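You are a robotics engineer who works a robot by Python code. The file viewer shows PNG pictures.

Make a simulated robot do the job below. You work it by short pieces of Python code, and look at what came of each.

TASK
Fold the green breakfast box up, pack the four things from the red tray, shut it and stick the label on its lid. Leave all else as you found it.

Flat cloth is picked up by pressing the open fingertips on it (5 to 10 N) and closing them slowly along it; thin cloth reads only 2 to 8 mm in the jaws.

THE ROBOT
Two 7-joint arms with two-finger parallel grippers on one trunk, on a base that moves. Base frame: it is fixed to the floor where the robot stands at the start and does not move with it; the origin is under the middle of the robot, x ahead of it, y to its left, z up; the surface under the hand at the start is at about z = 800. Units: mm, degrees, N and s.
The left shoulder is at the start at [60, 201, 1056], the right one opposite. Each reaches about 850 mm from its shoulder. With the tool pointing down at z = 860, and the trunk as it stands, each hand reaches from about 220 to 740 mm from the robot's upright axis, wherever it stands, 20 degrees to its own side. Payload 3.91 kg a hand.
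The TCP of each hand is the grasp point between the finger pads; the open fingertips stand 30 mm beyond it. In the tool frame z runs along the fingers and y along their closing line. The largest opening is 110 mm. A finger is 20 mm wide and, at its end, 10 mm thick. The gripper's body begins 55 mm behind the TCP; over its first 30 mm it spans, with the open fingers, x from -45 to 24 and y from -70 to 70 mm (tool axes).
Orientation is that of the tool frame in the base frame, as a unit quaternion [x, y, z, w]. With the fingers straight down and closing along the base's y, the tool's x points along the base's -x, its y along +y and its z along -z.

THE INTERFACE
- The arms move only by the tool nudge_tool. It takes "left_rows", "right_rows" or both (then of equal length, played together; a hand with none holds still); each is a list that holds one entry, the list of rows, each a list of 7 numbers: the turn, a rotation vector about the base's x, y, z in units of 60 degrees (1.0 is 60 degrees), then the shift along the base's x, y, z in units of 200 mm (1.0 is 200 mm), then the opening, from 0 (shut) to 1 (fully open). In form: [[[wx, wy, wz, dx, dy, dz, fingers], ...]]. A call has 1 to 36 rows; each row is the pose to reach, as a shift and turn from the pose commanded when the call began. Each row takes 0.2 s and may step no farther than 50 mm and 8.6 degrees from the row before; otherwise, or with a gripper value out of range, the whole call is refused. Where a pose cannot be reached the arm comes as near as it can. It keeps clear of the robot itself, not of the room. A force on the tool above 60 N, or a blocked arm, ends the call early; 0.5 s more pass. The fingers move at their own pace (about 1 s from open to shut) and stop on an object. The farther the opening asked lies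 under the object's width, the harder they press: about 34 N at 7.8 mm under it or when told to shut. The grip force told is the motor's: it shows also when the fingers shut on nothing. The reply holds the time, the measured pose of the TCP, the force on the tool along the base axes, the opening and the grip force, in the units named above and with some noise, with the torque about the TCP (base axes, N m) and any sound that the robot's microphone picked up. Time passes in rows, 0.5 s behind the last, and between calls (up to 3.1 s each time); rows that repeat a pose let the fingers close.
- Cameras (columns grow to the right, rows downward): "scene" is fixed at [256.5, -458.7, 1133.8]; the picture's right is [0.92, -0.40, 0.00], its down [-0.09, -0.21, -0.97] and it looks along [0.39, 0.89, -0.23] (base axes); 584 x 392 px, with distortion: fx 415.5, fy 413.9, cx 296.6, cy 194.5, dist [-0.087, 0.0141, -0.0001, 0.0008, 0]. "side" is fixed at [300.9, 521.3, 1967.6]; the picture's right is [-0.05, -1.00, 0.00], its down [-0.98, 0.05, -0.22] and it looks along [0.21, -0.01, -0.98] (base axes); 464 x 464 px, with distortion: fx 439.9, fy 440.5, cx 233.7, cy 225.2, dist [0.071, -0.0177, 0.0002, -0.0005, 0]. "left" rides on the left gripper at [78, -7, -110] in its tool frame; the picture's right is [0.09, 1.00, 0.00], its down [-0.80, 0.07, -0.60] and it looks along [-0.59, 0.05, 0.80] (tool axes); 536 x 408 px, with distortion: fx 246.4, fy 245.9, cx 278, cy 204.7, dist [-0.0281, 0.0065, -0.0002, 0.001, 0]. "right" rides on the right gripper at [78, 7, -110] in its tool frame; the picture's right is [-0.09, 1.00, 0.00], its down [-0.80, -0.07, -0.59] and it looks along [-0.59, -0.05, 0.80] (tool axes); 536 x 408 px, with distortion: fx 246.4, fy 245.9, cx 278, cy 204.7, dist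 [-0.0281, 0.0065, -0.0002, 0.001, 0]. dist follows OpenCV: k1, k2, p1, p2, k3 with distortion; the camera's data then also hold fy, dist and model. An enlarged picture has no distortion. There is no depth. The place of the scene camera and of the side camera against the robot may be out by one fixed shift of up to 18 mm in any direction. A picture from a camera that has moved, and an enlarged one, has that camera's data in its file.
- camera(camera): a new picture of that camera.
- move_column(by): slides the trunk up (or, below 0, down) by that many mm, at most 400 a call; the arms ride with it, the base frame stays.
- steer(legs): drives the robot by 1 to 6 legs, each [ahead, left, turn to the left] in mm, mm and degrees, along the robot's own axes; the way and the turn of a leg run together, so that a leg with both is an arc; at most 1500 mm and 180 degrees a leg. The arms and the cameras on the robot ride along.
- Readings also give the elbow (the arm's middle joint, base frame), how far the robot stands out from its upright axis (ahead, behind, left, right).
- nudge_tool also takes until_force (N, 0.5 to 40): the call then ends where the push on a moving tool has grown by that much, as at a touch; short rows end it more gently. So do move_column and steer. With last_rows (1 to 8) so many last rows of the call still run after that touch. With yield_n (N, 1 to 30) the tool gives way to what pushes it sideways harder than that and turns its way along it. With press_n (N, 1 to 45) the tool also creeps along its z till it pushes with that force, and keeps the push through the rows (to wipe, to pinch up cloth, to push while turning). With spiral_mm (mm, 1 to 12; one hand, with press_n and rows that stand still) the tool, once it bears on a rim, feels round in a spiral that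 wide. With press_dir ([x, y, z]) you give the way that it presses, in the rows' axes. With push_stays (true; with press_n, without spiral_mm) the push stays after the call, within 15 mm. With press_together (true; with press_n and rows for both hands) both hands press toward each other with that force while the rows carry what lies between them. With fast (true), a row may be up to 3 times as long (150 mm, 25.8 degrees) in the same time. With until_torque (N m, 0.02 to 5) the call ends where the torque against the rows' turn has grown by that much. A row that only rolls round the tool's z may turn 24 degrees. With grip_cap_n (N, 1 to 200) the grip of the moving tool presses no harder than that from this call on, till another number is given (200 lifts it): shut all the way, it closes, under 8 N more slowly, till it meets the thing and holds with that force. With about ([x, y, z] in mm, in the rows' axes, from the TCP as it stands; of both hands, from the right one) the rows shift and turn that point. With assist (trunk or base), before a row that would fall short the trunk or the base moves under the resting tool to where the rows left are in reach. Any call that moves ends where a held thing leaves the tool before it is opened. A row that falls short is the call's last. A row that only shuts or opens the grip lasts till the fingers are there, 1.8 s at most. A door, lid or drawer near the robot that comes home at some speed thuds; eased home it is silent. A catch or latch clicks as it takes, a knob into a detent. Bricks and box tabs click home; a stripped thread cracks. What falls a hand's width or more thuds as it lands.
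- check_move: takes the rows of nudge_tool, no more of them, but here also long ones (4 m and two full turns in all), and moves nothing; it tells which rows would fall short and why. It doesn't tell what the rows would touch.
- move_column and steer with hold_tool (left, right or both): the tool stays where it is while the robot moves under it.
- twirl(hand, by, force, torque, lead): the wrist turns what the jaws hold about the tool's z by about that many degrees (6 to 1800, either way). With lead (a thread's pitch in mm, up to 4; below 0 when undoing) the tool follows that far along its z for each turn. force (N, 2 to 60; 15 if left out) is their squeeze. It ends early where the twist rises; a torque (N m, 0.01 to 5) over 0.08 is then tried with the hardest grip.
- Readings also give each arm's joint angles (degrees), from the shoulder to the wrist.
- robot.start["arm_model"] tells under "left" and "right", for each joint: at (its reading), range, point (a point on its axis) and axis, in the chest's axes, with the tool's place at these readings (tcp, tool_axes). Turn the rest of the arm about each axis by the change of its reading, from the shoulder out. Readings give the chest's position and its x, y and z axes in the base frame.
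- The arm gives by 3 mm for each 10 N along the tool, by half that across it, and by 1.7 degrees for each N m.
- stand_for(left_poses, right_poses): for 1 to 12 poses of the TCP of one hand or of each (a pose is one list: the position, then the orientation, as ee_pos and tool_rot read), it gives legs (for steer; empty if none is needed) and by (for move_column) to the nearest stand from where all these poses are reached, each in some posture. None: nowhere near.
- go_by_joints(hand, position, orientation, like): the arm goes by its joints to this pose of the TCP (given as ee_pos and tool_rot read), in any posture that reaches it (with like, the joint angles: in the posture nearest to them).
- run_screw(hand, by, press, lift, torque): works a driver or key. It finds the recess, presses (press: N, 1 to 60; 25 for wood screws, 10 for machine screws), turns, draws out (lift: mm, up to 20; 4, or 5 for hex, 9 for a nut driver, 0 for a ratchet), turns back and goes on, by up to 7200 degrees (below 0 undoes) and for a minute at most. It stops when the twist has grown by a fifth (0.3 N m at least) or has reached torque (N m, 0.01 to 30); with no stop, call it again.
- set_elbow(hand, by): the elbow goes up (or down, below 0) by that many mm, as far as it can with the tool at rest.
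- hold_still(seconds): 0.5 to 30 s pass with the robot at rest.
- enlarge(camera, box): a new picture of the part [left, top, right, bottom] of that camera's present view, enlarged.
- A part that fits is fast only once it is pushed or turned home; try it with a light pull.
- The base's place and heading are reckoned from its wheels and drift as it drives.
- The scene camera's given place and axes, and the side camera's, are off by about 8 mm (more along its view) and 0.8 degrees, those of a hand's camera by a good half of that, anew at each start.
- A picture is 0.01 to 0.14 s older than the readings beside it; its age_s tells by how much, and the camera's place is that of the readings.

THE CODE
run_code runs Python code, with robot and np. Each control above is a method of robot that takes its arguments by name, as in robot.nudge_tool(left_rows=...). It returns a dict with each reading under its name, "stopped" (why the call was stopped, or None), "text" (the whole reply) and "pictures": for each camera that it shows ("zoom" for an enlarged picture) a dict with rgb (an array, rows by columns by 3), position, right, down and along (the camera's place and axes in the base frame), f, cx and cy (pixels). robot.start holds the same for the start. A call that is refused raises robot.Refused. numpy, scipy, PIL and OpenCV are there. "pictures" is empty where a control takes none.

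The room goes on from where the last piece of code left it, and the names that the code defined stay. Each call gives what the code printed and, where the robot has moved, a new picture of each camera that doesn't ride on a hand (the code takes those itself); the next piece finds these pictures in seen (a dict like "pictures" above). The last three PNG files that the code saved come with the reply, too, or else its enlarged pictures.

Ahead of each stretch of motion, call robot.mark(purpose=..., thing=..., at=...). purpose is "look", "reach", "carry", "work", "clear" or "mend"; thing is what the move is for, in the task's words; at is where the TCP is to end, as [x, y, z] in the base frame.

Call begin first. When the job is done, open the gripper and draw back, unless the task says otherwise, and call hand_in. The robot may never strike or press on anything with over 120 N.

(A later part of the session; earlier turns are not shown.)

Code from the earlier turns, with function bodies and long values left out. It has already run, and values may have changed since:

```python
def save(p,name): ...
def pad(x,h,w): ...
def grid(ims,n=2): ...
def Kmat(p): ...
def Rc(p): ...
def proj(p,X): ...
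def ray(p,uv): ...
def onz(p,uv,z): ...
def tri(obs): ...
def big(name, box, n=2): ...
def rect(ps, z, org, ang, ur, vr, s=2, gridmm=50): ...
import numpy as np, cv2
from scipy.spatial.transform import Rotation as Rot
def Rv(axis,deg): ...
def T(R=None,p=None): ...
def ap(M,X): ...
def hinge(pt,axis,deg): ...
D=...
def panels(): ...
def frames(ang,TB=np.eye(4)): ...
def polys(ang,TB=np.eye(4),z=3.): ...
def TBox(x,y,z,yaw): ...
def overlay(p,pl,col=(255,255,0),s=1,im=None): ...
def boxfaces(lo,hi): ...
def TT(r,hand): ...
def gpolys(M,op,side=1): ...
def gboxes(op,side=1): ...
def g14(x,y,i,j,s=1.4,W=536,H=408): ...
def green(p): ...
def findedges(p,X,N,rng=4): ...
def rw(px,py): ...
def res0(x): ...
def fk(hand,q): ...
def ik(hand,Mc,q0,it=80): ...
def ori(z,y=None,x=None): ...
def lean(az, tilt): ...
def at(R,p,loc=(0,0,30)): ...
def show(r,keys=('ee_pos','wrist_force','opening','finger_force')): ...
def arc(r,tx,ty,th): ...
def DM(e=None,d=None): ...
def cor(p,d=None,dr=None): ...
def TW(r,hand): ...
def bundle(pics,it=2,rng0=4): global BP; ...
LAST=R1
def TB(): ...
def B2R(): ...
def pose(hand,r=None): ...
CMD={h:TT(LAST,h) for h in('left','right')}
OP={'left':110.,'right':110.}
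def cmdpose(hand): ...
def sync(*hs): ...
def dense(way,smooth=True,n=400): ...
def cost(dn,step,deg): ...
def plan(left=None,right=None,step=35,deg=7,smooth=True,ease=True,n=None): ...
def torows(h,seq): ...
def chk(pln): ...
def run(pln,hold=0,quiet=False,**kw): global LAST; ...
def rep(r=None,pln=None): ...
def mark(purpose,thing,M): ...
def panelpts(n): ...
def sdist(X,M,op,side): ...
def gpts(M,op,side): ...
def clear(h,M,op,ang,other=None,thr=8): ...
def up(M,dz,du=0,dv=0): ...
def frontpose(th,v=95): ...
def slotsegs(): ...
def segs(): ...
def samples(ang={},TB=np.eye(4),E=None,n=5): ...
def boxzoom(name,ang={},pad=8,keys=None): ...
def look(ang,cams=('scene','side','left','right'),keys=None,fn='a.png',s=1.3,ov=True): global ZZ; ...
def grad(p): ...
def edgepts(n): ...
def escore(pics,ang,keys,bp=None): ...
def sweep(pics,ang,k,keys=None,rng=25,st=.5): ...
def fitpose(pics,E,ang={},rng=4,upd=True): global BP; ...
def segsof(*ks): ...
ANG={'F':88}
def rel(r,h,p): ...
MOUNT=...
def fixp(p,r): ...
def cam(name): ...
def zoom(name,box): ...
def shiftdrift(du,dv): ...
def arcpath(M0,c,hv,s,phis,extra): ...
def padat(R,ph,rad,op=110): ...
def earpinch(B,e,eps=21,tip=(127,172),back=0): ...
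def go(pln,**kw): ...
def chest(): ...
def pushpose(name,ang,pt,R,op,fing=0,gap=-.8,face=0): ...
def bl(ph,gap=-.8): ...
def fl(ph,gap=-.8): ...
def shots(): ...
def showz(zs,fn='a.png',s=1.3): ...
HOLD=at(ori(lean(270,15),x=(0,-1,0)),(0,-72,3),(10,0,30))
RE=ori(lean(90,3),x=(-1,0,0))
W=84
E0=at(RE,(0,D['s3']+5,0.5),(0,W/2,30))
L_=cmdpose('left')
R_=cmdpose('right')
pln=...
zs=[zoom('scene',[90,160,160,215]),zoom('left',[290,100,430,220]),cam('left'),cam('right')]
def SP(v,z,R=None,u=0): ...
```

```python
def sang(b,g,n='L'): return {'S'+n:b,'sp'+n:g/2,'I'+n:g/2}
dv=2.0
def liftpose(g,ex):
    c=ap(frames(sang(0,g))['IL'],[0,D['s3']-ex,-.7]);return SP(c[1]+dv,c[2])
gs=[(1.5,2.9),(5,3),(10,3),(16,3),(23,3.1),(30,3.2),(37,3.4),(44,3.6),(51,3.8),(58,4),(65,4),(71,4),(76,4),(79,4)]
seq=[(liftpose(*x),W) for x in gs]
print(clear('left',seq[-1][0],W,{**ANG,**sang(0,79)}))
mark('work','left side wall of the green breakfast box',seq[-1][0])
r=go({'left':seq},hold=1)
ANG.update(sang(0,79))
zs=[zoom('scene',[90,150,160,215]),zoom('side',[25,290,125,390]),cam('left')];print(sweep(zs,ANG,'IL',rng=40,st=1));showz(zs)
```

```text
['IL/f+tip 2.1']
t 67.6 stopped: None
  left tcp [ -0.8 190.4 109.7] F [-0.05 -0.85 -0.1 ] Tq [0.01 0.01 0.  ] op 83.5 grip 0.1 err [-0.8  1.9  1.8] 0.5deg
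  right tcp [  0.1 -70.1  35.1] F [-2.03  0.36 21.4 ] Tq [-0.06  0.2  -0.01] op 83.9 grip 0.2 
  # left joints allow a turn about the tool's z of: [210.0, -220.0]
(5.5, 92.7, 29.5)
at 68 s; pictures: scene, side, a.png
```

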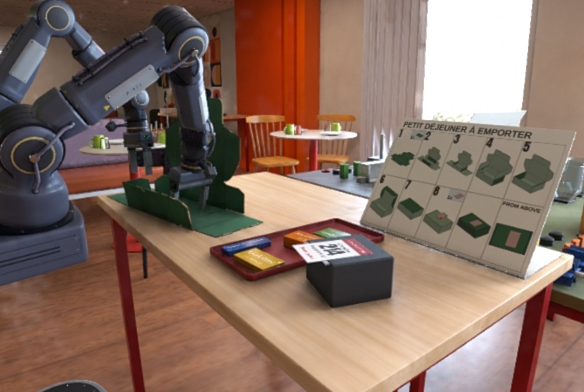

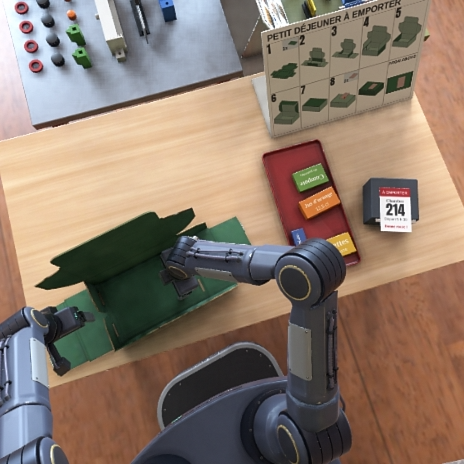

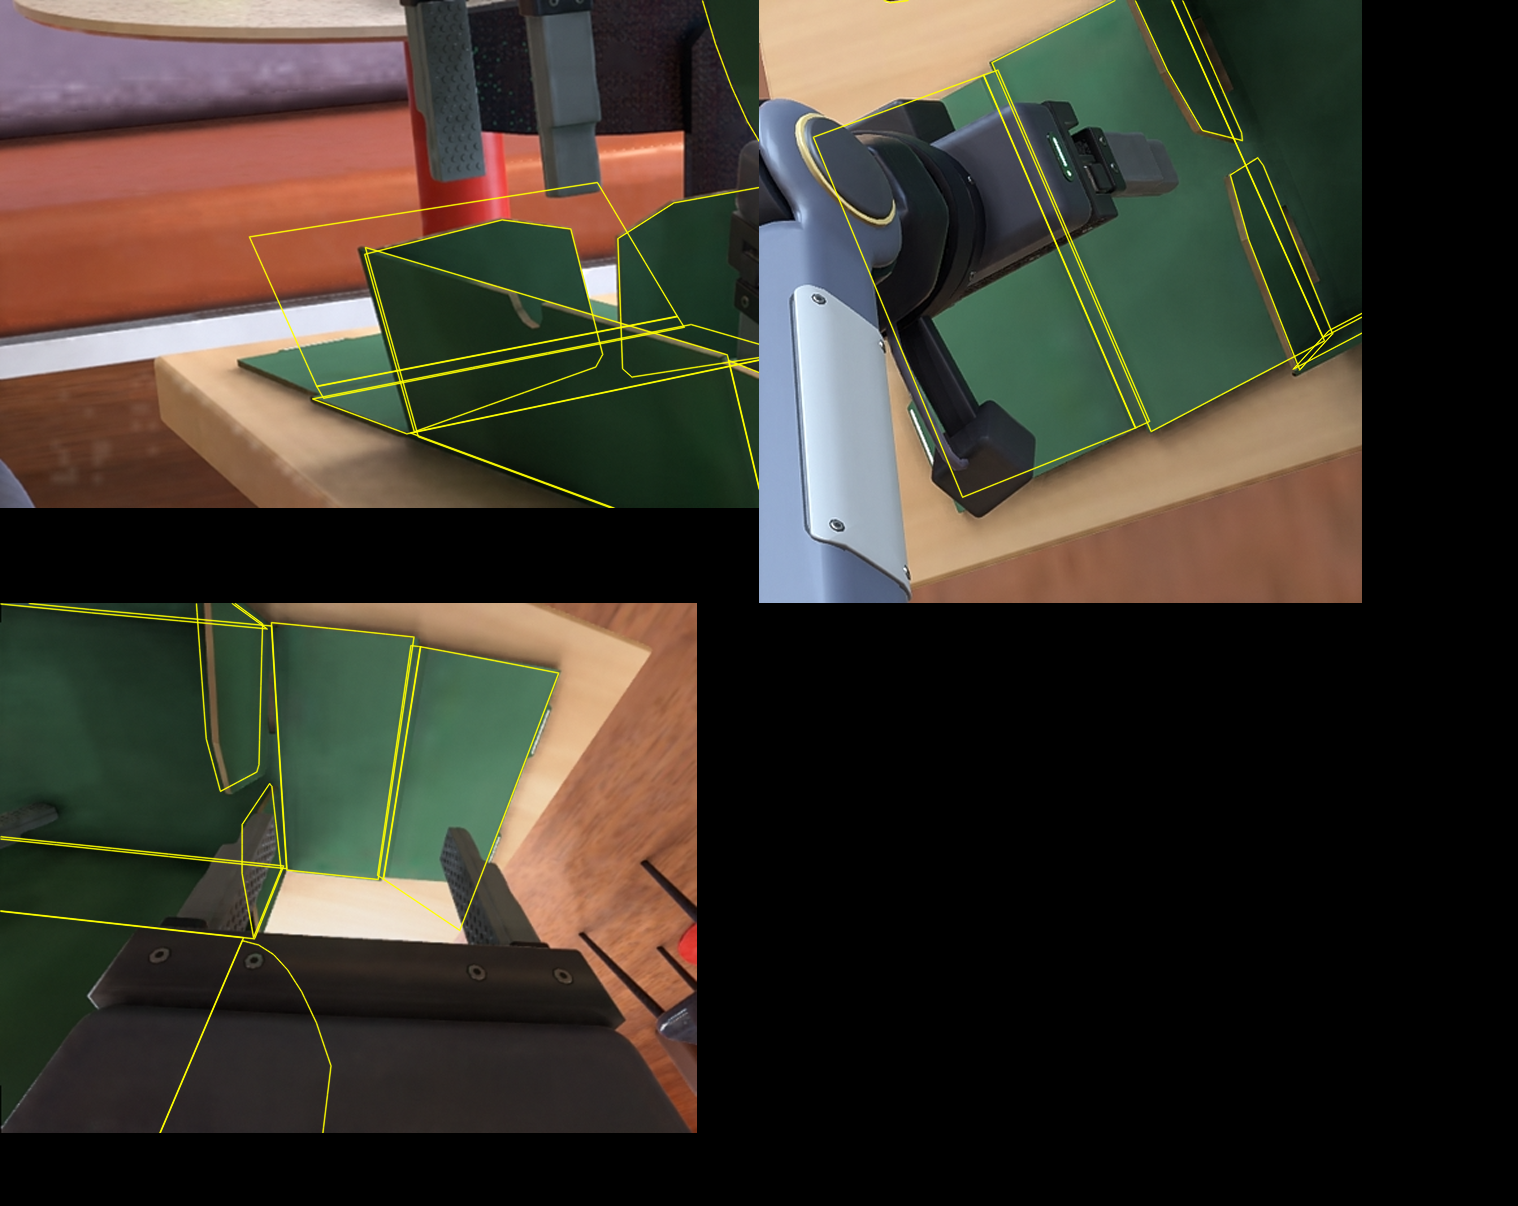

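```python
ANG.update(sang(0,0))
zs=[zoom('scene',[98,183,148,216]),zoom('left',[270,0,450,140]),zoom('side',[30,330,100,390]),zoom('left',[270,100,450,240])]
for g in (0,2,4,6,8,10,14): print(g,[round(escore([z],{**ANG,**sang(0,g)},['IL']),1) for z in zs])
showz(zs)
print(LAST['left_joint angles'])
```

```text
0 [np.float64(22.0), np.float64(10.4), np.float64(30.8), np.float64(4.1)]
2 [np.float64(15.2), np.float64(10.4), np.float64(34.7), np.float64(10.9)]
4 [np.float64(14.7), np.float64(12.8), np.float64(34.9), np.float64(17.2)]
6 [np.float64(10.1), np.float64(18.3), np.float64(29.8), np.float64(27.9)]
8 [np.float64(5.2), np.float64(20.9), np.float64(27.3), np.float64(30.0)]
10 [np.float64(4.3), np.float64(21.6), np.float64(26.8), np.float64(26.6)]
14 [np.float64(10.6), np.float64(15.9), np.float64(21.7), np.float64(15.7)]
[-33.5, 42.9, -41.5, 98.7, 13.6, 47.7, -9.1]
at 68 s; pictures: a.png
```

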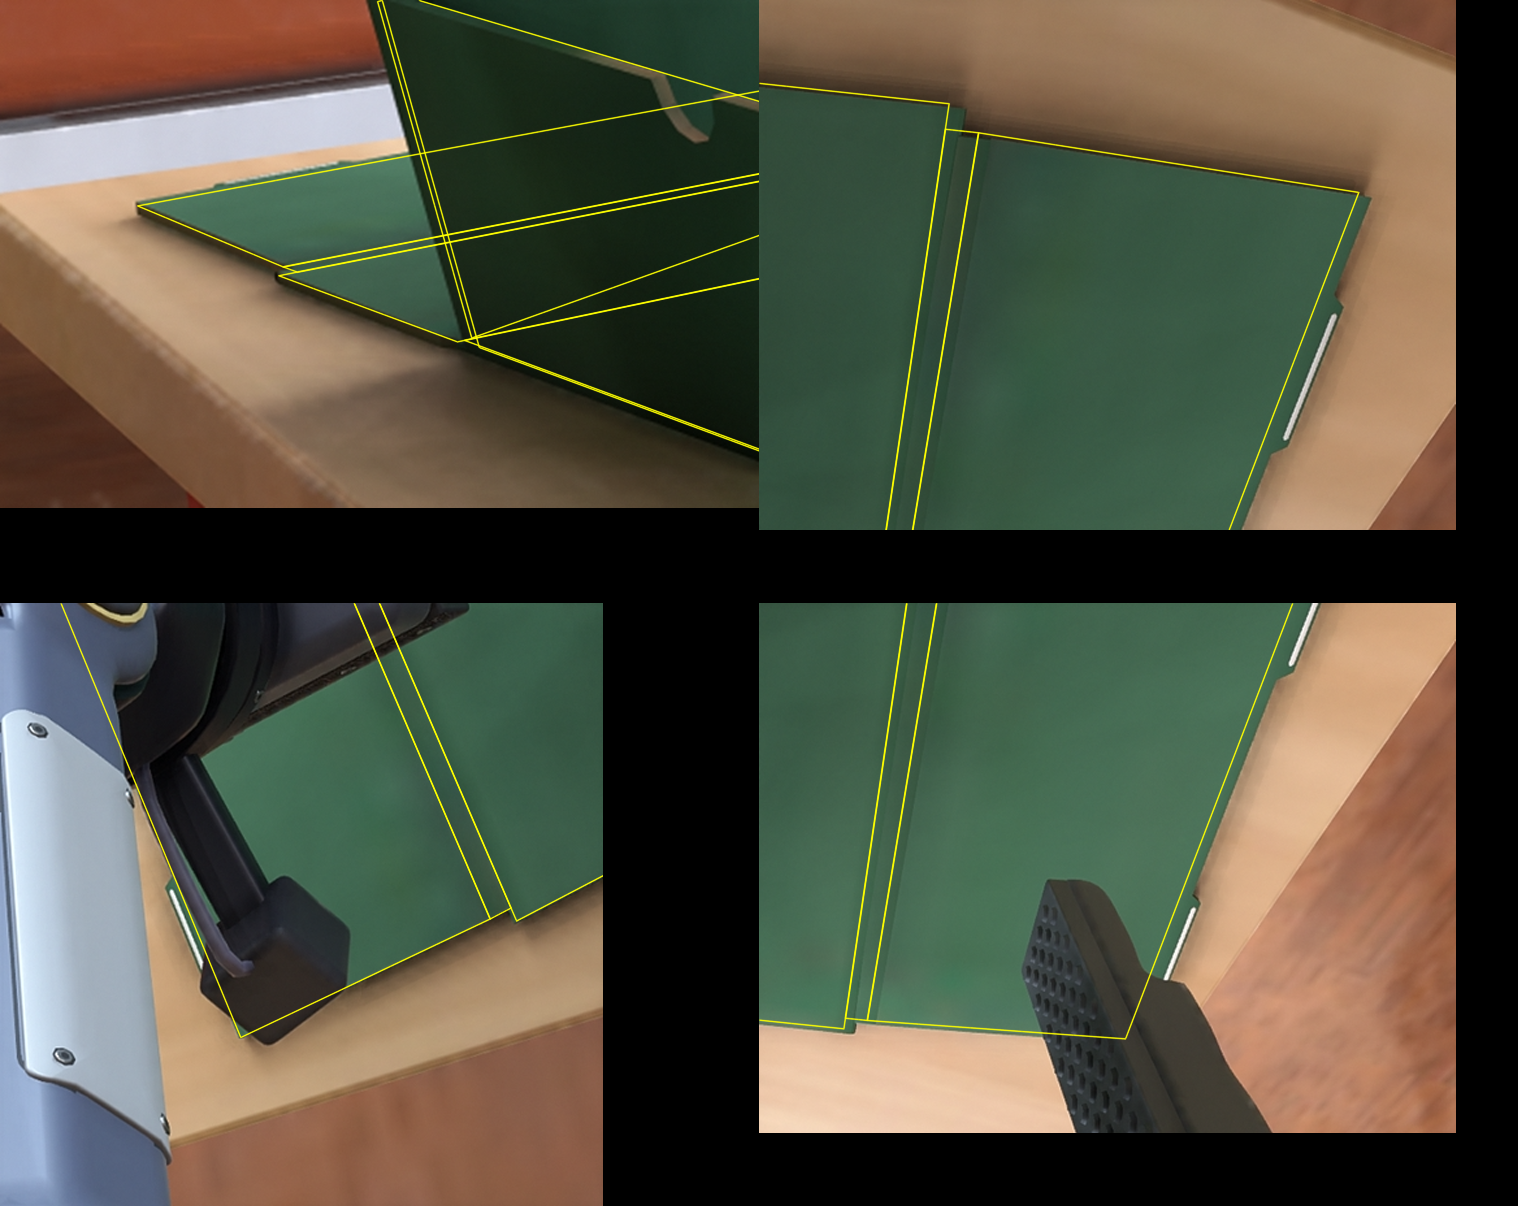

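```python
sync('left')
p1=plan(left=[SP(278,42),SP(294,10),SP(294,3)],step=26)['left']
mark('mend','left side wall of the green breakfast box',SP(288,0))
r=go({'left':p1},quiet=True);c=ap(pose('left'),[0,W/2,30]);print(c);sync('left')
r=run({'left':[(SP(293,.5),W),(SP(292,-.8),W),(SP(289.5,-.9),W),(SP(287.2,-.9),W)]})
print(ap(pose('left'),[0,W/2,30]))
```

```text
[  1.01850386 291.31030062   2.8930916 ]
t 70.8 stopped: None
  left tcp [ -1.1 250.4  32.6] F [-0.55  4.41  4.8 ] Tq [0.36 0.07 0.01] op 84.5 grip 1.7 err [-1.1  3.6  1.4] 0.8deg
  right tcp [  0.1 -70.1  35.1] F [-1.94 -0.67 20.2 ] Tq [-0.08  0.22 -0.05] op 83.9 grip 0.0 
  # left joints allow a turn about the tool's z of: [210.0, -230.0]
[ -0.9270036  291.1785487    0.95259184]
at 71 s; pictures: scene, side
```

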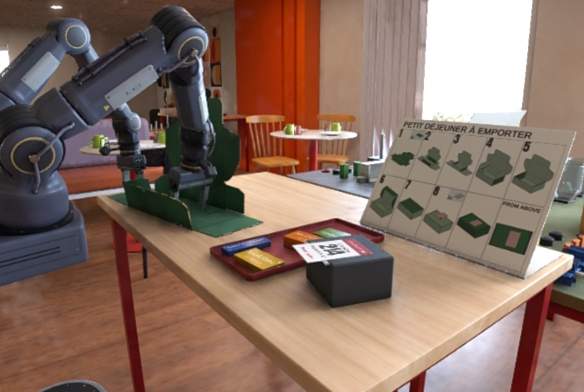

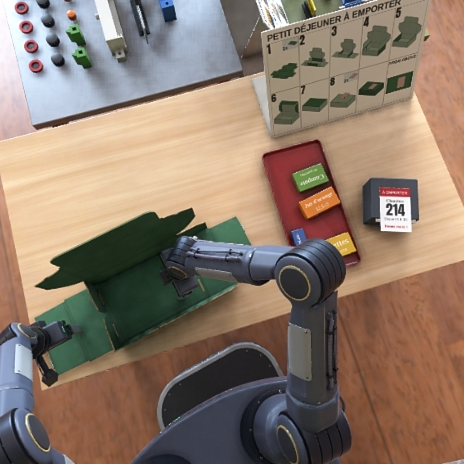

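```python
z=zoom('left',[320,140,390,193]);q=cor(z)
im=overlay(q,polys(ANG,TB()),s=1.6);im=overlay(q,gpolys(TW(LAST,'left'),LAST['left_opening'])[:4],(255,0,255),1.6,im)
save(im,'a.png');print(LAST['left_joint angles'])
fitpose(big('left',[0,0,536,240],3),segsof('slot','IL'),upd=False)
```

```text
[-20.0, 49.1, -37.5, 99.5, 16.7, 36.7, -19.9]
pose [405.5  737.54 799.49  24.81] moved [0.6 2.2 0. ] 0.08 n 81 med 0.32
at 71 s; pictures: a.png
```

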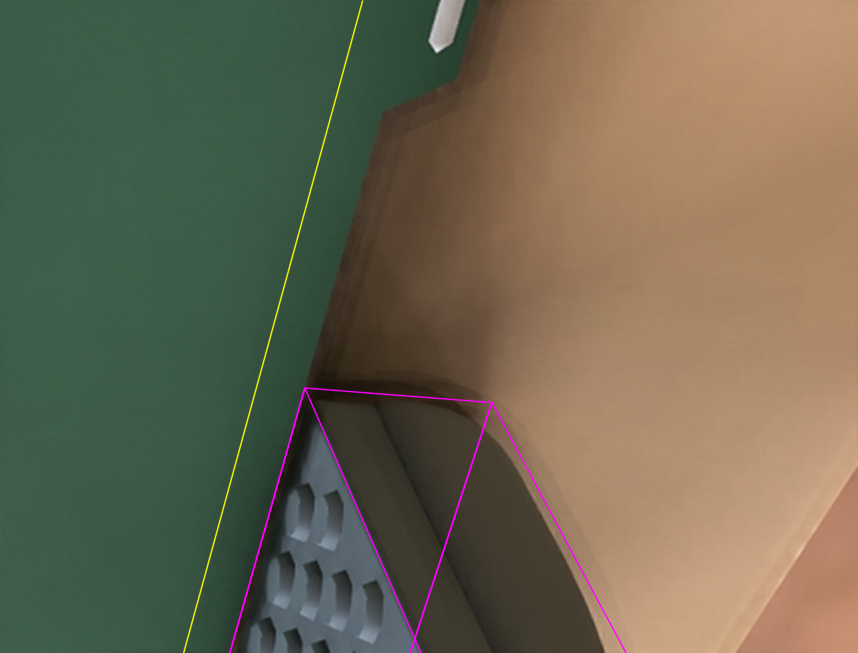

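```python
def tipc(g,n='L'): return ap(frames(sang(0,g,n))['I'+n],[0,(D['s3']-1)*(1 if n=='L' else -1),0])
def bdir(d): 
    v=B2R()[:3,:3]@np.array(d,float);return [float(x) for x in v/np.linalg.norm(v)]
M0=cmdpose('left')
seq=[(up(M0,.6),W)]*4+[(T(None,tipc(g)-tipc(0)+[0,0,.6])@M0,W) for g in (2,5,9,13,17,21,25,28)]
mark('work','left side wall of the green breakfast box',seq[-1][0])
r=run({'left':seq},press_n=8,press_dir=bdir((0,-1,0)),push_stays=True)
print(ap(pose('left'),[0,W/2,30]))
ANG.update(sang(0,28))
zs=[zoom('scene',[90,160,160,215]),zoom('left',[290,120,410,210]),cam('left')];showz(zs)
```

```text
t 73.7 stopped: None
  left tcp [ -0.1 243.2  69. ] F [0.25 5.7  0.2 ] Tq [ 0.2  -0.    0.05] op 84.6 grip 2.9 err [-0.1  4.6  0.3] 0.6deg
  right tcp [  0.2 -70.2  35.1] F [-1.74 -0.21 21.  ] Tq [-0.04  0.25  0.01] op 83.9 grip 0.2 
  # left joints allow a turn about the tool's z of: [210.0, -230.0]
[  0.04517603 283.82994577  37.17670722]
at 74 s; pictures: scene, side, a.png
```

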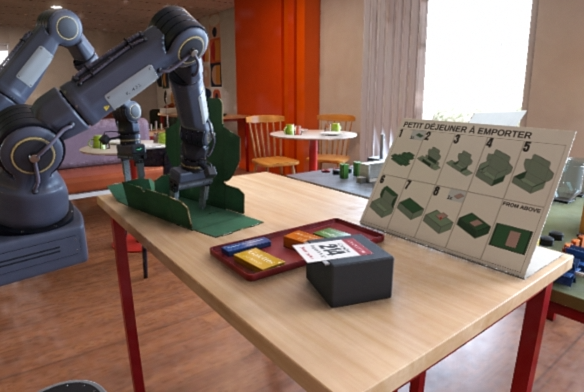

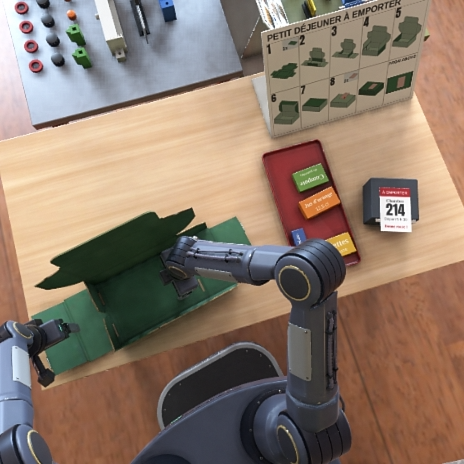

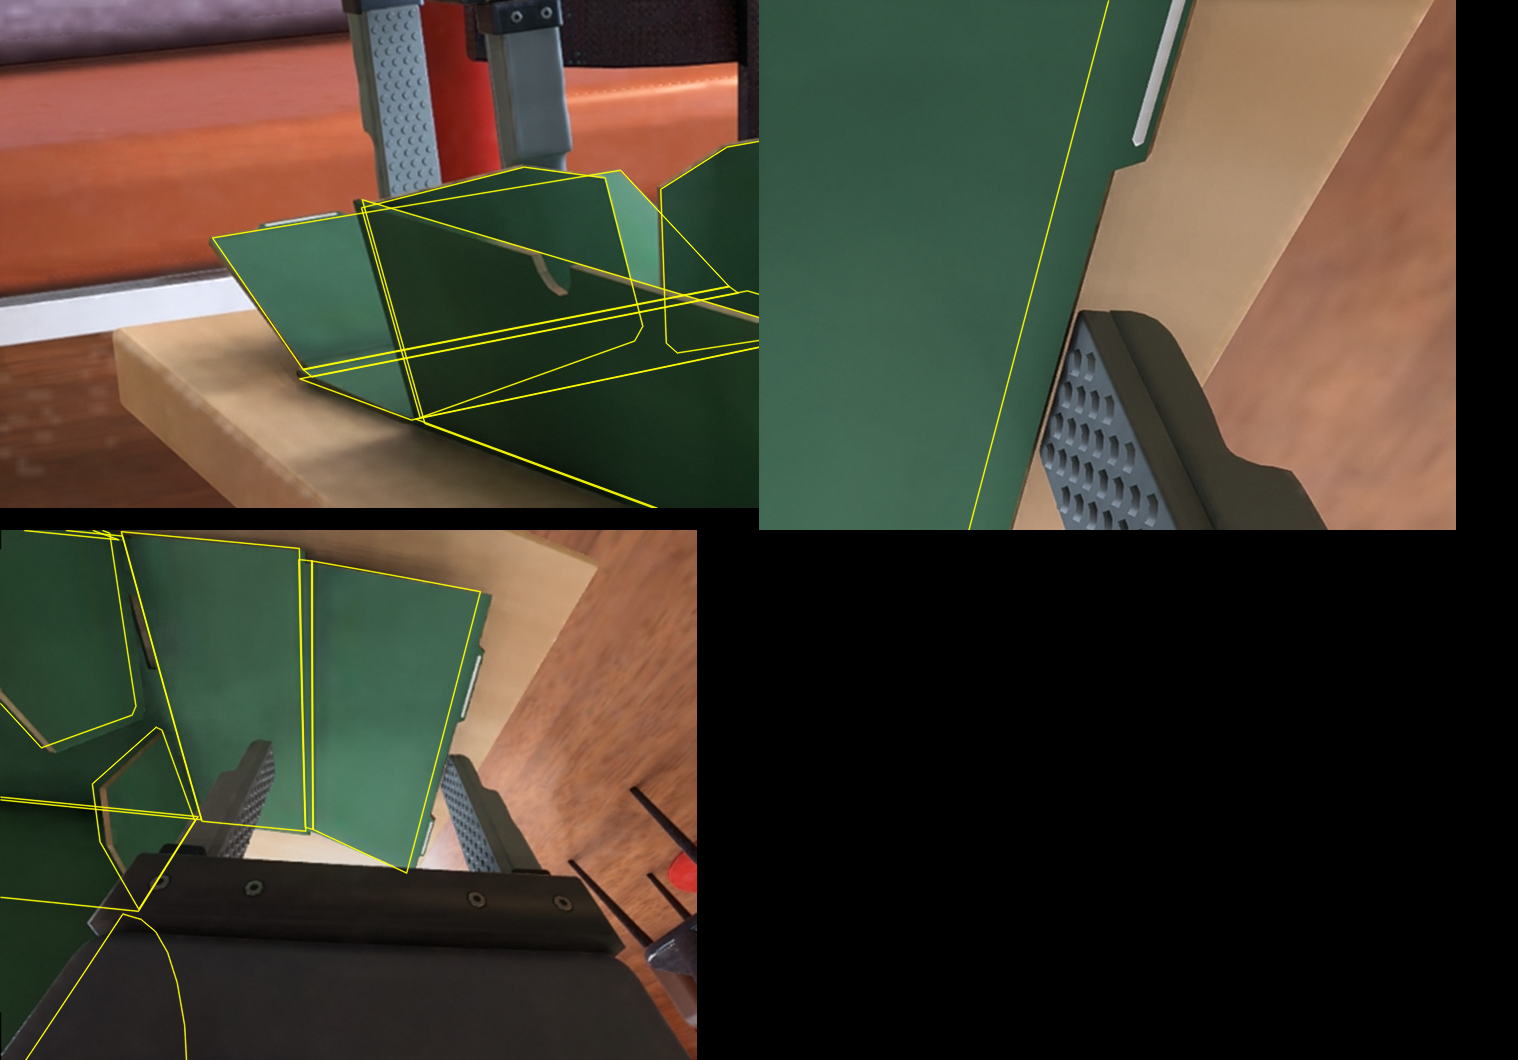

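```python
M0=cmdpose('left')
seq=[(T(None,tipc(g)-tipc(27.5))@M0,W) for g in (27.5,29,33,38,44,50,56,62,68,73,77)]
mark('work','left side wall of the green breakfast box',seq[-1][0])
r=run({'left':seq},press_n=9,press_dir=bdir((0,-np.cos(np.radians(52)),-np.sin(np.radians(52)))))
print(ap(pose('left'),[0,W/2,30]))
ANG.update(sang(0,77))
zs=[zoom('scene',[90,150,160,215]),zoom('left',[290,120,410,210]),cam('left')];showz(zs)
```

```text
t 76.4 stopped: None
  left tcp [  1.3 185.6 105.9] F [-0.54  2.21  1.6 ] Tq [ 0.1  -0.01  0.  ] op 84.0 grip 1.3 err [ 1.5 -7.6 -4.9] 0.4deg
  right tcp [  0.2 -70.2  35.1] F [-1.56 -0.07 20.6 ] Tq [-0.05  0.26 -0.05] op 83.9 grip 0.6 
  # left joints allow a turn about the tool's z of: [210.0, -220.0]
[  1.56329656 225.99436204  73.82230312]
at 76 s; pictures: scene, side, a.png
```

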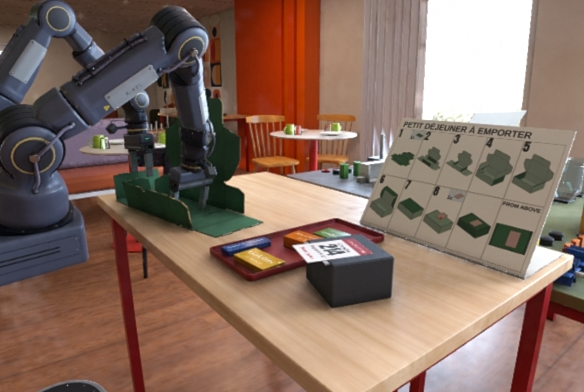

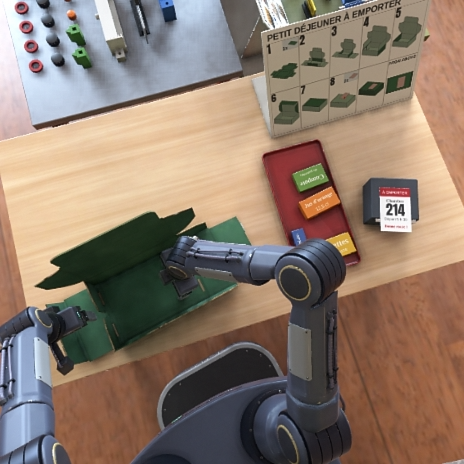

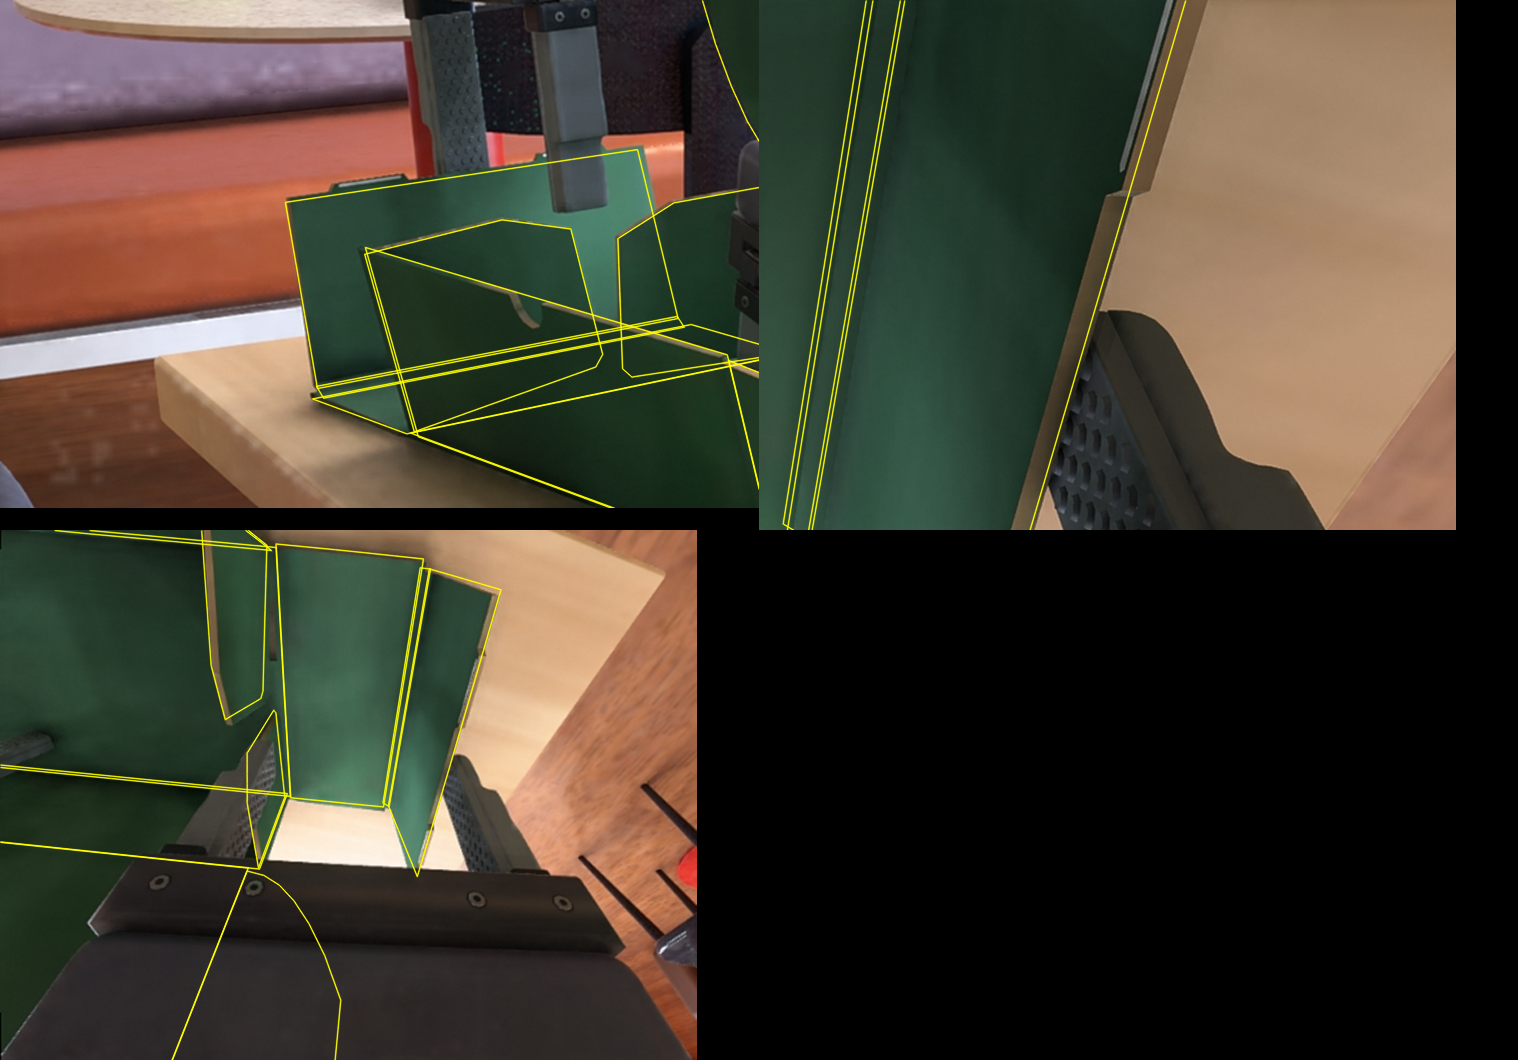

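```python
OFF={'left':np.array([0.6,2.3,0.3]),'right':np.array([0.,0.5,0.])}
def HM(h): return B2R()@T(None,OFF[h])
def pose(hand,r=None): return np.linalg.inv(HM(hand))@TT(r or LAST,hand)
def cmdpose(hand): return np.linalg.inv(HM(hand))@CMD[hand]
def fixp(p,r):
    if p['name'] in MOUNT:
        M=TT(r,p['name']);p['position']=ap(M,MOUNT[p['name']][0])-B2R()[:3,:3]@OFF[p['name']];p['fixed']=True
    return p
def torows(h,seq):
    rows=[];M0=CMD[h]
    for M,o in seq:
        Mr=HM(h)@M
        rows.append([float(v) for v in (*(Rot.from_matrix(Mr[:3,:3]@M0[:3,:3].T).as_rotvec()*57.29578/60),*((Mr[:3,3]-M0[:3,3])/200),np.clip(o/110,0,1))])
    return [rows]
def run(pln,hold=0,quiet=False,**kw):
    global LAST
    pln={h:s+[s[-1]]*hold for h,s in pln.items()};n=len(next(iter(pln.values())))
    for i in range(0,n,36):
        part={h:s[i:i+36] for h,s in pln.items()}
        r=robot.nudge_tool(**{h+'_rows':torows(h,s) for h,s in part.items()},**kw);LAST=r
        for h,s in part.items():
            if r['stopped'] or 'press_n' in kw or 'yield_n' in kw: CMD[h]=TT(r,h)
            else: CMD[h]=HM(h)@s[-1][0]
            OP[h]=s[-1][1]
        if r['stopped']: break
    if not quiet: rep(r,pln)
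    return r
def adj(h,du=0,dv=0,dz=0): CMD[h]=HM(h)@up(cmdpose(h),dz,du,dv)
def RS(t,s=1): return ori(lean(90*s,t),x=(-1,0,0))
adj('left',0,-2.5,-1)
M0=cmdpose('left')
PRE=at(RS(30),(0,285,40),(0,-10,30))
way=[(up(M0,-2,0,20),W),(up(M0,-6,0,48),70),(at(RS(17),(0,268,74),(0,-20,30)),20),(at(RS(26),(0,286,58),(0,-10,30)),0),(PRE,0)]
pln=plan(left=way,step=20,deg=6)
for M,o in pln['left']: print(M[:3,3].round(0),round(o),clear('left',M,o,{**ANG,**sang(0,42)}))
mark('reach','left side wall of the green breakfast box',PRE)
r=go(pln)
zs=[zoom('scene',[90,150,160,215]),zoom('side',[25,290,125,390]),cam('left')]
sc=[(escore(zs,{**ANG,**sang(0,g)},['IL']),g) for g in range(20,60)];g0=max(sc)[1];print(max(sc));ANG.update(sang(0,g0));showz(zs)
```

```text
[  1. 190. 104.] 84 []
[  1. 208. 102.] 80 []
[  1. 226.  99.] 71 []
[  1. 245.  98.] 60 []
[  0. 263.  98.] 48 []
[  0. 282.  98.] 34 []
[  0. 298.  96.] 18 []
[  0. 307.  86.] 5 []
[  0. 309.  70.] 0 []
[  0. 309.  61.] 0 []
t 78.9 stopped: None
  left tcp [ -0.5 310.7  60.6] F [0.16 0.37 0.  ] Tq [ 0.    0.01 -0.01] op 0.0 grip 26.1 err [-0.5  2.  -0.4] 0.4deg
  right tcp [  0.2 -70.7  35.1] F [-1.23 -0.55 21.3 ] Tq [-0.07  0.27  0.02] op 83.9 grip 0.2 
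  # left joints allow a turn about the tool's z of: [190.0, -240.0]
(np.float64(218.54606599252085), 36)
at 79 s; pictures: scene, side, a.png
```

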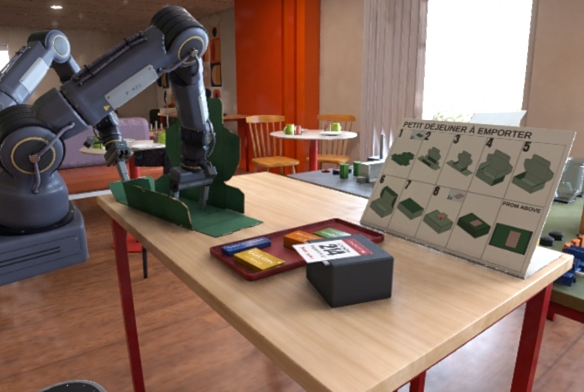

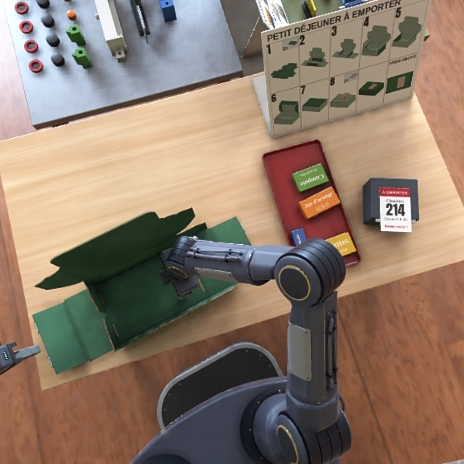

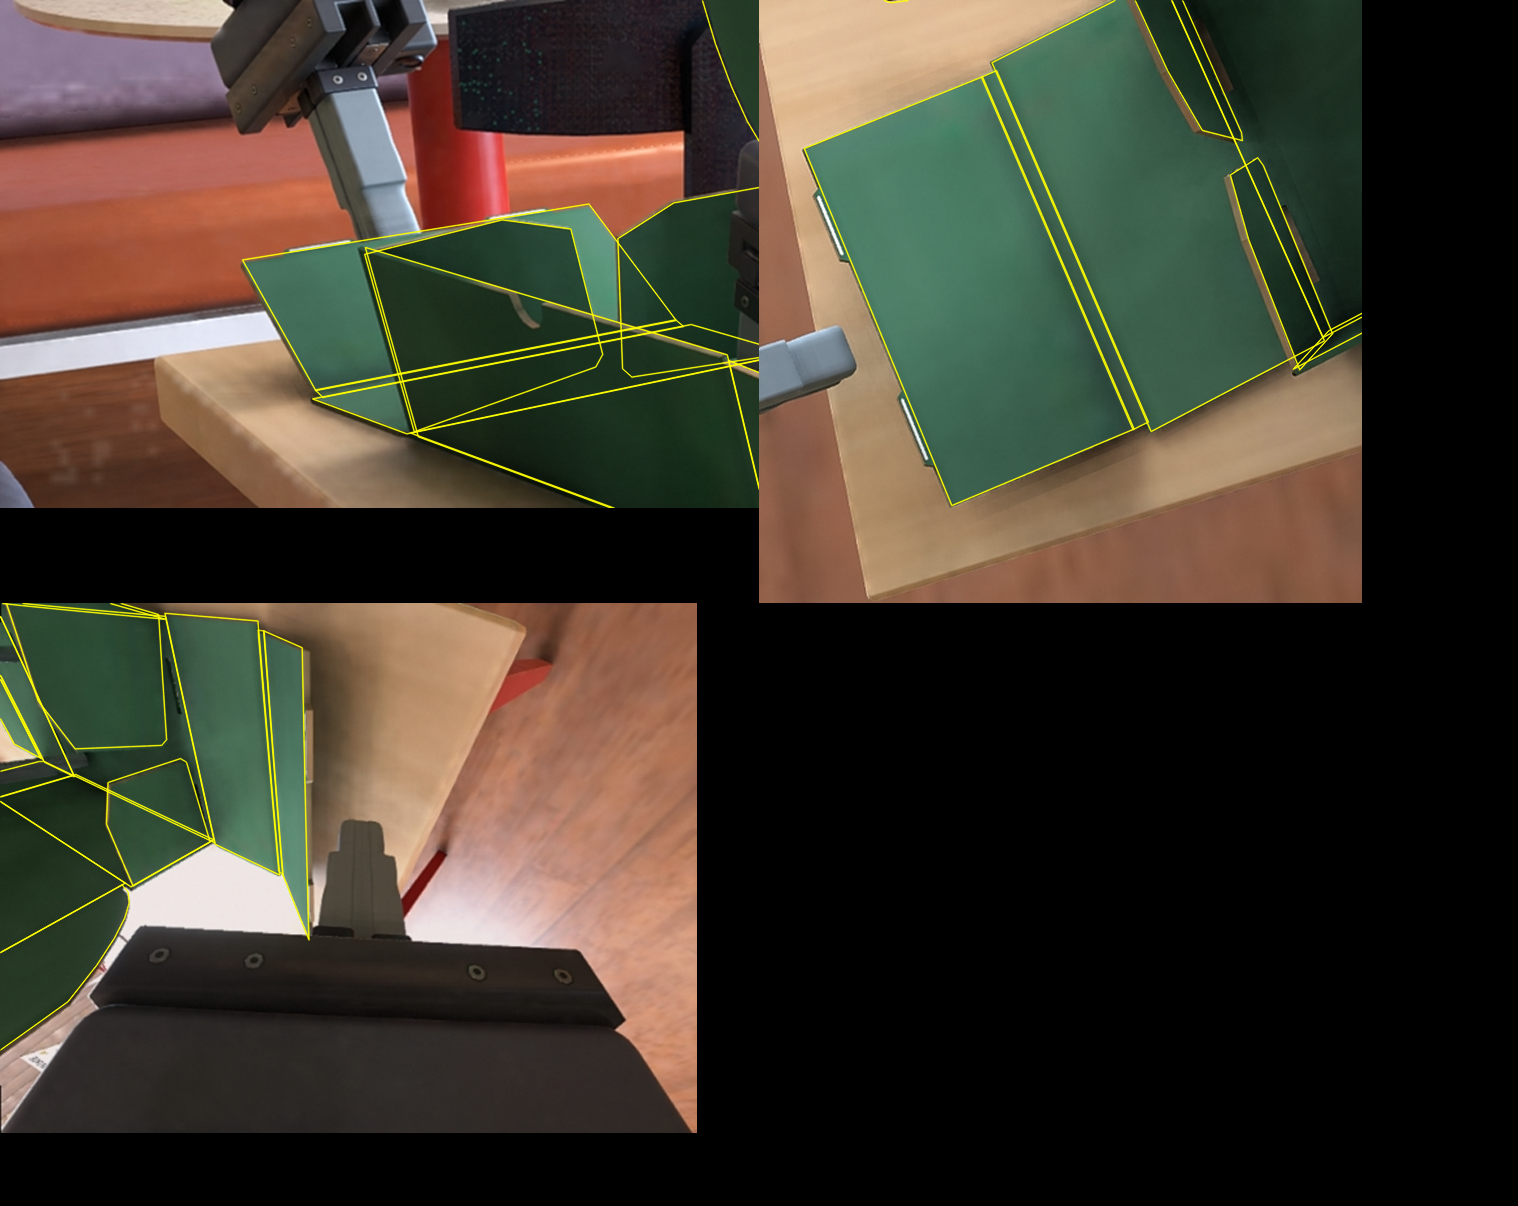

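```python
adj('left',0,2.5,0)
def rollpose(b,g,tilt,w,d=53,n='L',u=0):
    s=1 if n=='L' else -1;hand_side=s;R=RS(tilt,s);Fm=frames(sang(b,g,n))['I'+n];nrm=-Fm[:3,2];e=Fm[:3,1]*s
    fing=-s  # the inner finger
    C=ap(Fm,[u,s*(D['s2']+d),0]);cs=[np.array([0,fing*y,30.]) for y in (w/2,w/2+10)]
    wts=np.array([-(nrm@(R@c)) for c in cs]);k=np.exp((wts-wts.max())/1.5);c0=(k[:,None]*np.array(cs)).sum(0)/k.sum()
    M=at(R,C,c0);X=ap(Fm,panelpts('I'+n));X=X[np.abs(X[:,0]-u)<14];idx=[3,4,5] if fing==-1 else [0,1,2]
    for it in range(60):
        dd=sdist(X,M,w,hand_side)[idx].min()
        if dd>=-.3: break
        M=T(None,nrm*.5)@M
    return M
def wfor(b,g,tilt,gap,d=53,n='L'):
    s=1 if n=='L' else -1;M=rollpose(b,g,tilt,30,d,n);a=ap(M,[0,-s*15,30])
    return (D['b']+1.5+gap-s*a[1])/np.cos(np.radians(tilt))
PATH=[(0,38,30,0),(2,48,30,0),(5,58,30,0),(11,66,30,0),(19,72,30,0),(28,75,30,0),(37,77,29,0),(46,78,28,8),(55,79,26,20),(63,80,24,32),(71,81,22,44),(78,83,20,54),(84,85,18,58),(88,90,15,58),(89.5,98,12,58)]
A90={**ANG,'F':84,'eFL':90}
for b,g,t,w in PATH:
    M=rollpose(b,g,t,w);print(b,g,M[:3,3].round(0),'Bpad',ap(M,[0,w/2,30])[1:].round(0),clear('left',M,w,{**A90,**sang(b,g)},(pose('right'),84),thr=6))
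for g,t in ((108,9),(118,6),(128,4),(138,2),(148,0),(157,0),(165,0),(172,0),(178,0)):
    w=wfor(89.5,g,t,2);M=rollpose(89.5,g,t,w);print(g,round(w,1),M[:3,3].round(0),'Bpad',ap(M,[0,w/2,30])[1:].round(0),clear('left',M,w,{**A90,**sang(89.5,g)},(pose('right'),84),thr=6))
```

```text
0 38 [  0. 284.  49.] Bpad [269.  23.] ['IL/f-tip -0.2', 'IL/f-mid 2.4']
2 48 [  0. 274.  65.] Bpad [259.  39.] ['IL/f-tip -0.0', 'IL/f-mid 4.4']
5 58 [  0. 260.  79.] Bpad [245.  54.] ['IL/f-tip 0.1', 'IL/f-mid 5.3']
11 66 [  0. 246.  93.] Bpad [231.  67.] ['IL/f-tip 0.6']
19 72 [  0. 230. 106.] Bpad [215.  80.] ['IL/f-tip 1.0']
28 75 [  0. 213. 117.] Bpad [198.  91.] ['IL/f-tip 1.3']
37 77 [  0. 195. 125.] Bpad [180.  99.] ['IL/f+tip 5.9', 'IL/f-tip 1.4']
46 78 [  0. 180. 129.] Bpad [170. 101.] ['IL/f-tip 1.3']
55 79 [  0. 167. 130.] Bpad [162.  99.] ['IL/f-tip 1.0']
63 80 [  0. 155. 128.] Bpad [157.  94.] ['IL/f-tip 0.1']
71 81 [  0. 142. 125.] Bpad [152.  89.] ['spL/f+tip 6.0', 'IL/f+tip 5.5', 'IL/f-tip -0.2']
78 83 [  0. 131. 120.] Bpad [146.  82.] ['SL/f+tip 4.6', 'spL/f+tip 3.6', 'IL/f+tip 5.7', 'IL/f-tip -0.1']
84 85 [  0. 120. 115.] Bpad [138.  77.] ['SL/f+tip 1.5', 'spL/f+tip 2.1', 'IL/f-tip -0.1']
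88 90 [  0. 111. 109.] Bpad [131.  72.] ['eFL/f+tip 5.3', 'SL/f+tip 0.1', 'spL/f+tip 1.5', 'IL/f-tip 0.4']
89.5 98 [  0. 106. 102.] Bpad [128.  67.] ['eFL/f+tip 2.3', 'eBL/f+tip 2.9', 'SL/f+tip -0.3', 'spL/f+tip 2.1', 'IL/f-tip 0.7']
108 59.3 [  0. 107.  94.] Bpad [131.  60.] ['eFL/f+tip 5.0', 'eBL/f+tip 5.7', 'SL/f+tip 1.7', 'spL/f+tip 5.2', 'IL/f-tip 0.9']
118 56.1 [  0. 106.  87.] Bpad [131.  54.] ['eFL/f+tip 5.0', 'eBL/f+tip 5.7', 'SL/f+tip 1.7', 'SL/f+mid 4.8', 'spL/f+tip 4.8', 'spL/f+mid 5.0', 'IL/f-tip 1.1']
128 51.6 [  0. 107.  80.] Bpad [131.  48.] ['eFL/f+tip 5.0', 'eBL/f+tip 5.7', 'SL/f+tip 1.8', 'SL/f+mid 3.3', 'spL/f+tip 6.0', 'spL/f+mid 4.5', 'IL/f-tip 1.3']
138 45.7 [  0. 109.  73.] Bpad [131.  43.] ['eFL/f+tip 5.0', 'eBL/f+tip 5.7', 'SL/f+tip 1.7', 'SL/f+mid 2.4', 'spL/f+mid 3.6', 'IL/f-tip 1.5']
148 38.8 [  0. 112.  68.] Bpad [131.  38.] ['eFL/f+tip 5.0', 'eFL/f+mid 5.0', 'eBL/f+tip 5.7', 'eBL/f+mid 5.7', 'SL/f+tip 1.5', 'SL/f+mid 1.3', 'spL/f+mid 2.4', 'IL/f-tip 1.6']
157 31.7 [  0. 115.  63.] Bpad [131.  33.] ['eFL/f+tip 5.0', 'eFL/f+mid 5.0', 'eBL/f+tip 5.7', 'eBL/f+mid 5.7', 'SL/f+tip 1.5', 'SL/f+mid 1.3', 'spL/f+mid 2.5', 'IL/f-tip 1.2']
165 24.8 [  0. 119.  60.] Bpad [131.  30.] ['eFL/f+tip 5.0', 'eFL/f+mid 5.0', 'eBL/f+tip 5.7', 'eBL/f+mid 5.7', 'SL/f+tip 1.5', 'SL/f+mid 1.3', 'spL/f+mid 2.6', 'IL/f-tip 0.8']
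172 18.6 [  0. 122.  58.] Bpad [131.  28.] ['eFL/f+tip 5.0', 'eFL/f+mid 5.0', 'eBL/f+tip 5.7', 'eBL/f+mid 5.7', 'SL/f+tip 1.5', 'SL/f+mid 1.3', 'spL/f+mid 2.7', 'IL/f-tip 0.4', 'IL/f-mid 4.1']
178 13.1 [  0. 125.  57.] Bpad [131.  27.] ['eFL/f+tip 5.0', 'eFL/f+mid 5.0', 'eFL/f-tip 5.1', 'eFL/f-mid 5.1', 'eBL/f+tip 5.7', 'eBL/f+mid 5.7', 'eBL/f-tip 4.4', 'eBL/f-mid 4.4', 'SL/f+tip 1.6', 'SL/f+mid 1.3', 'spL/f+mid 2.8', 'spL/f-mid 3.8', 'IL/f-tip 0.1', 'IL/f-mid 1.2']
at 79 s; pictures: none, as the robot has not moved
```

```python
PATH=[(0,38,30,0),(2,48,30,0),(5,58,30,0),(11,66,30,0),(19,72,30,14),(28,75,29,32),(37,77,27,50),(46,78,25,66),(55,79,23,80),(63,80,21,90),(71,81,18,90),(78,83,16,90),(83,85,14,86),(87,89,12,80)]
seq=[(rollpose(b,g,t,w),w) for b,g,t,w in PATH]
for (b,g,t,w),(M,_) in list(zip(PATH,seq))[4:]: print(b,g,'Bpad',ap(M,[0,w/2,30])[1:].round(0),clear('left',M,w,{**A90,**sang(b,g)},(pose('right'),84),thr=14))
seq=[(up(seq[0][0],2,0,16),0),(up(seq[0][0],-2,0,6),0)]+seq
mark('work','left side wall of the green breakfast box',seq[-1][0])
r=go({'left':seq})
def fitside(zs,b0,g0,n='L',rb=10,rg=14):
    best=max((escore(zs,{**ANG,**sang(b,g,n)},['S'+n,'I'+n,'sp'+n]),b,g) for b in np.arange(b0-rb,b0+rb+.1,1.) for g in np.arange(g0-rg,g0+rg+.1,2.))
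    ANG.update(sang(best[1],best[2],n));print(best)
zs=[zoom('scene',[100,150,180,215]),zoom('side',[50,270,150,370]),cam('left'),cam('right')]
print(sweep(zs[:2],ANG,'F',['F','eFR'],rng=10));fitside(zs[:3],87,89);showz(zs)
```

```text
19 72 Bpad [227.  73.] ['IL/f-tip 1.0', 'IL/f-mid 11.5']
28 75 Bpad [226.  76.] ['IL/f-tip 1.3']
37 77 Bpad [225.  77.] ['IL/f-tip 1.4']
46 78 Bpad [223.  77.] ['IL/f-tip 1.4']
55 79 Bpad [219.  76.] ['IL/f-tip 1.2']
63 80 Bpad [212.  75.] ['IL/f-tip 0.5']
71 81 Bpad [198.  78.] ['IL/f-tip 0.1']
78 83 Bpad [183.  76.] ['IL/f-tip -0.1']
83 85 Bpad [170.  75.] ['IL/f-tip -0.1']
87 89 Bpad [156.  73.] ['IL/f-tip 0.1']
t 82.4 stopped: None
  left tcp [ -0.7 122.7 110.7] F [-0.54  1.01  2.1 ] Tq [-0.05  0.01  0.  ] op 79.9 grip 0.1 err [-0.7 -0.1  0.4] 0.4deg
  right tcp [  0.2 -70.7  35.1] F [-1.13 -0.81 21.9 ] Tq [-0.03  0.23 -0.01] op 83.9 grip 0.7 
  # left joints allow a turn about the tool's z of: [220.0, -210.0]
(80.5, 122.3, 12.5)
(np.float64(211.19328458756826), np.float64(90.0), np.float64(85.0))
at 82 s; pictures: scene, side, a.png
```

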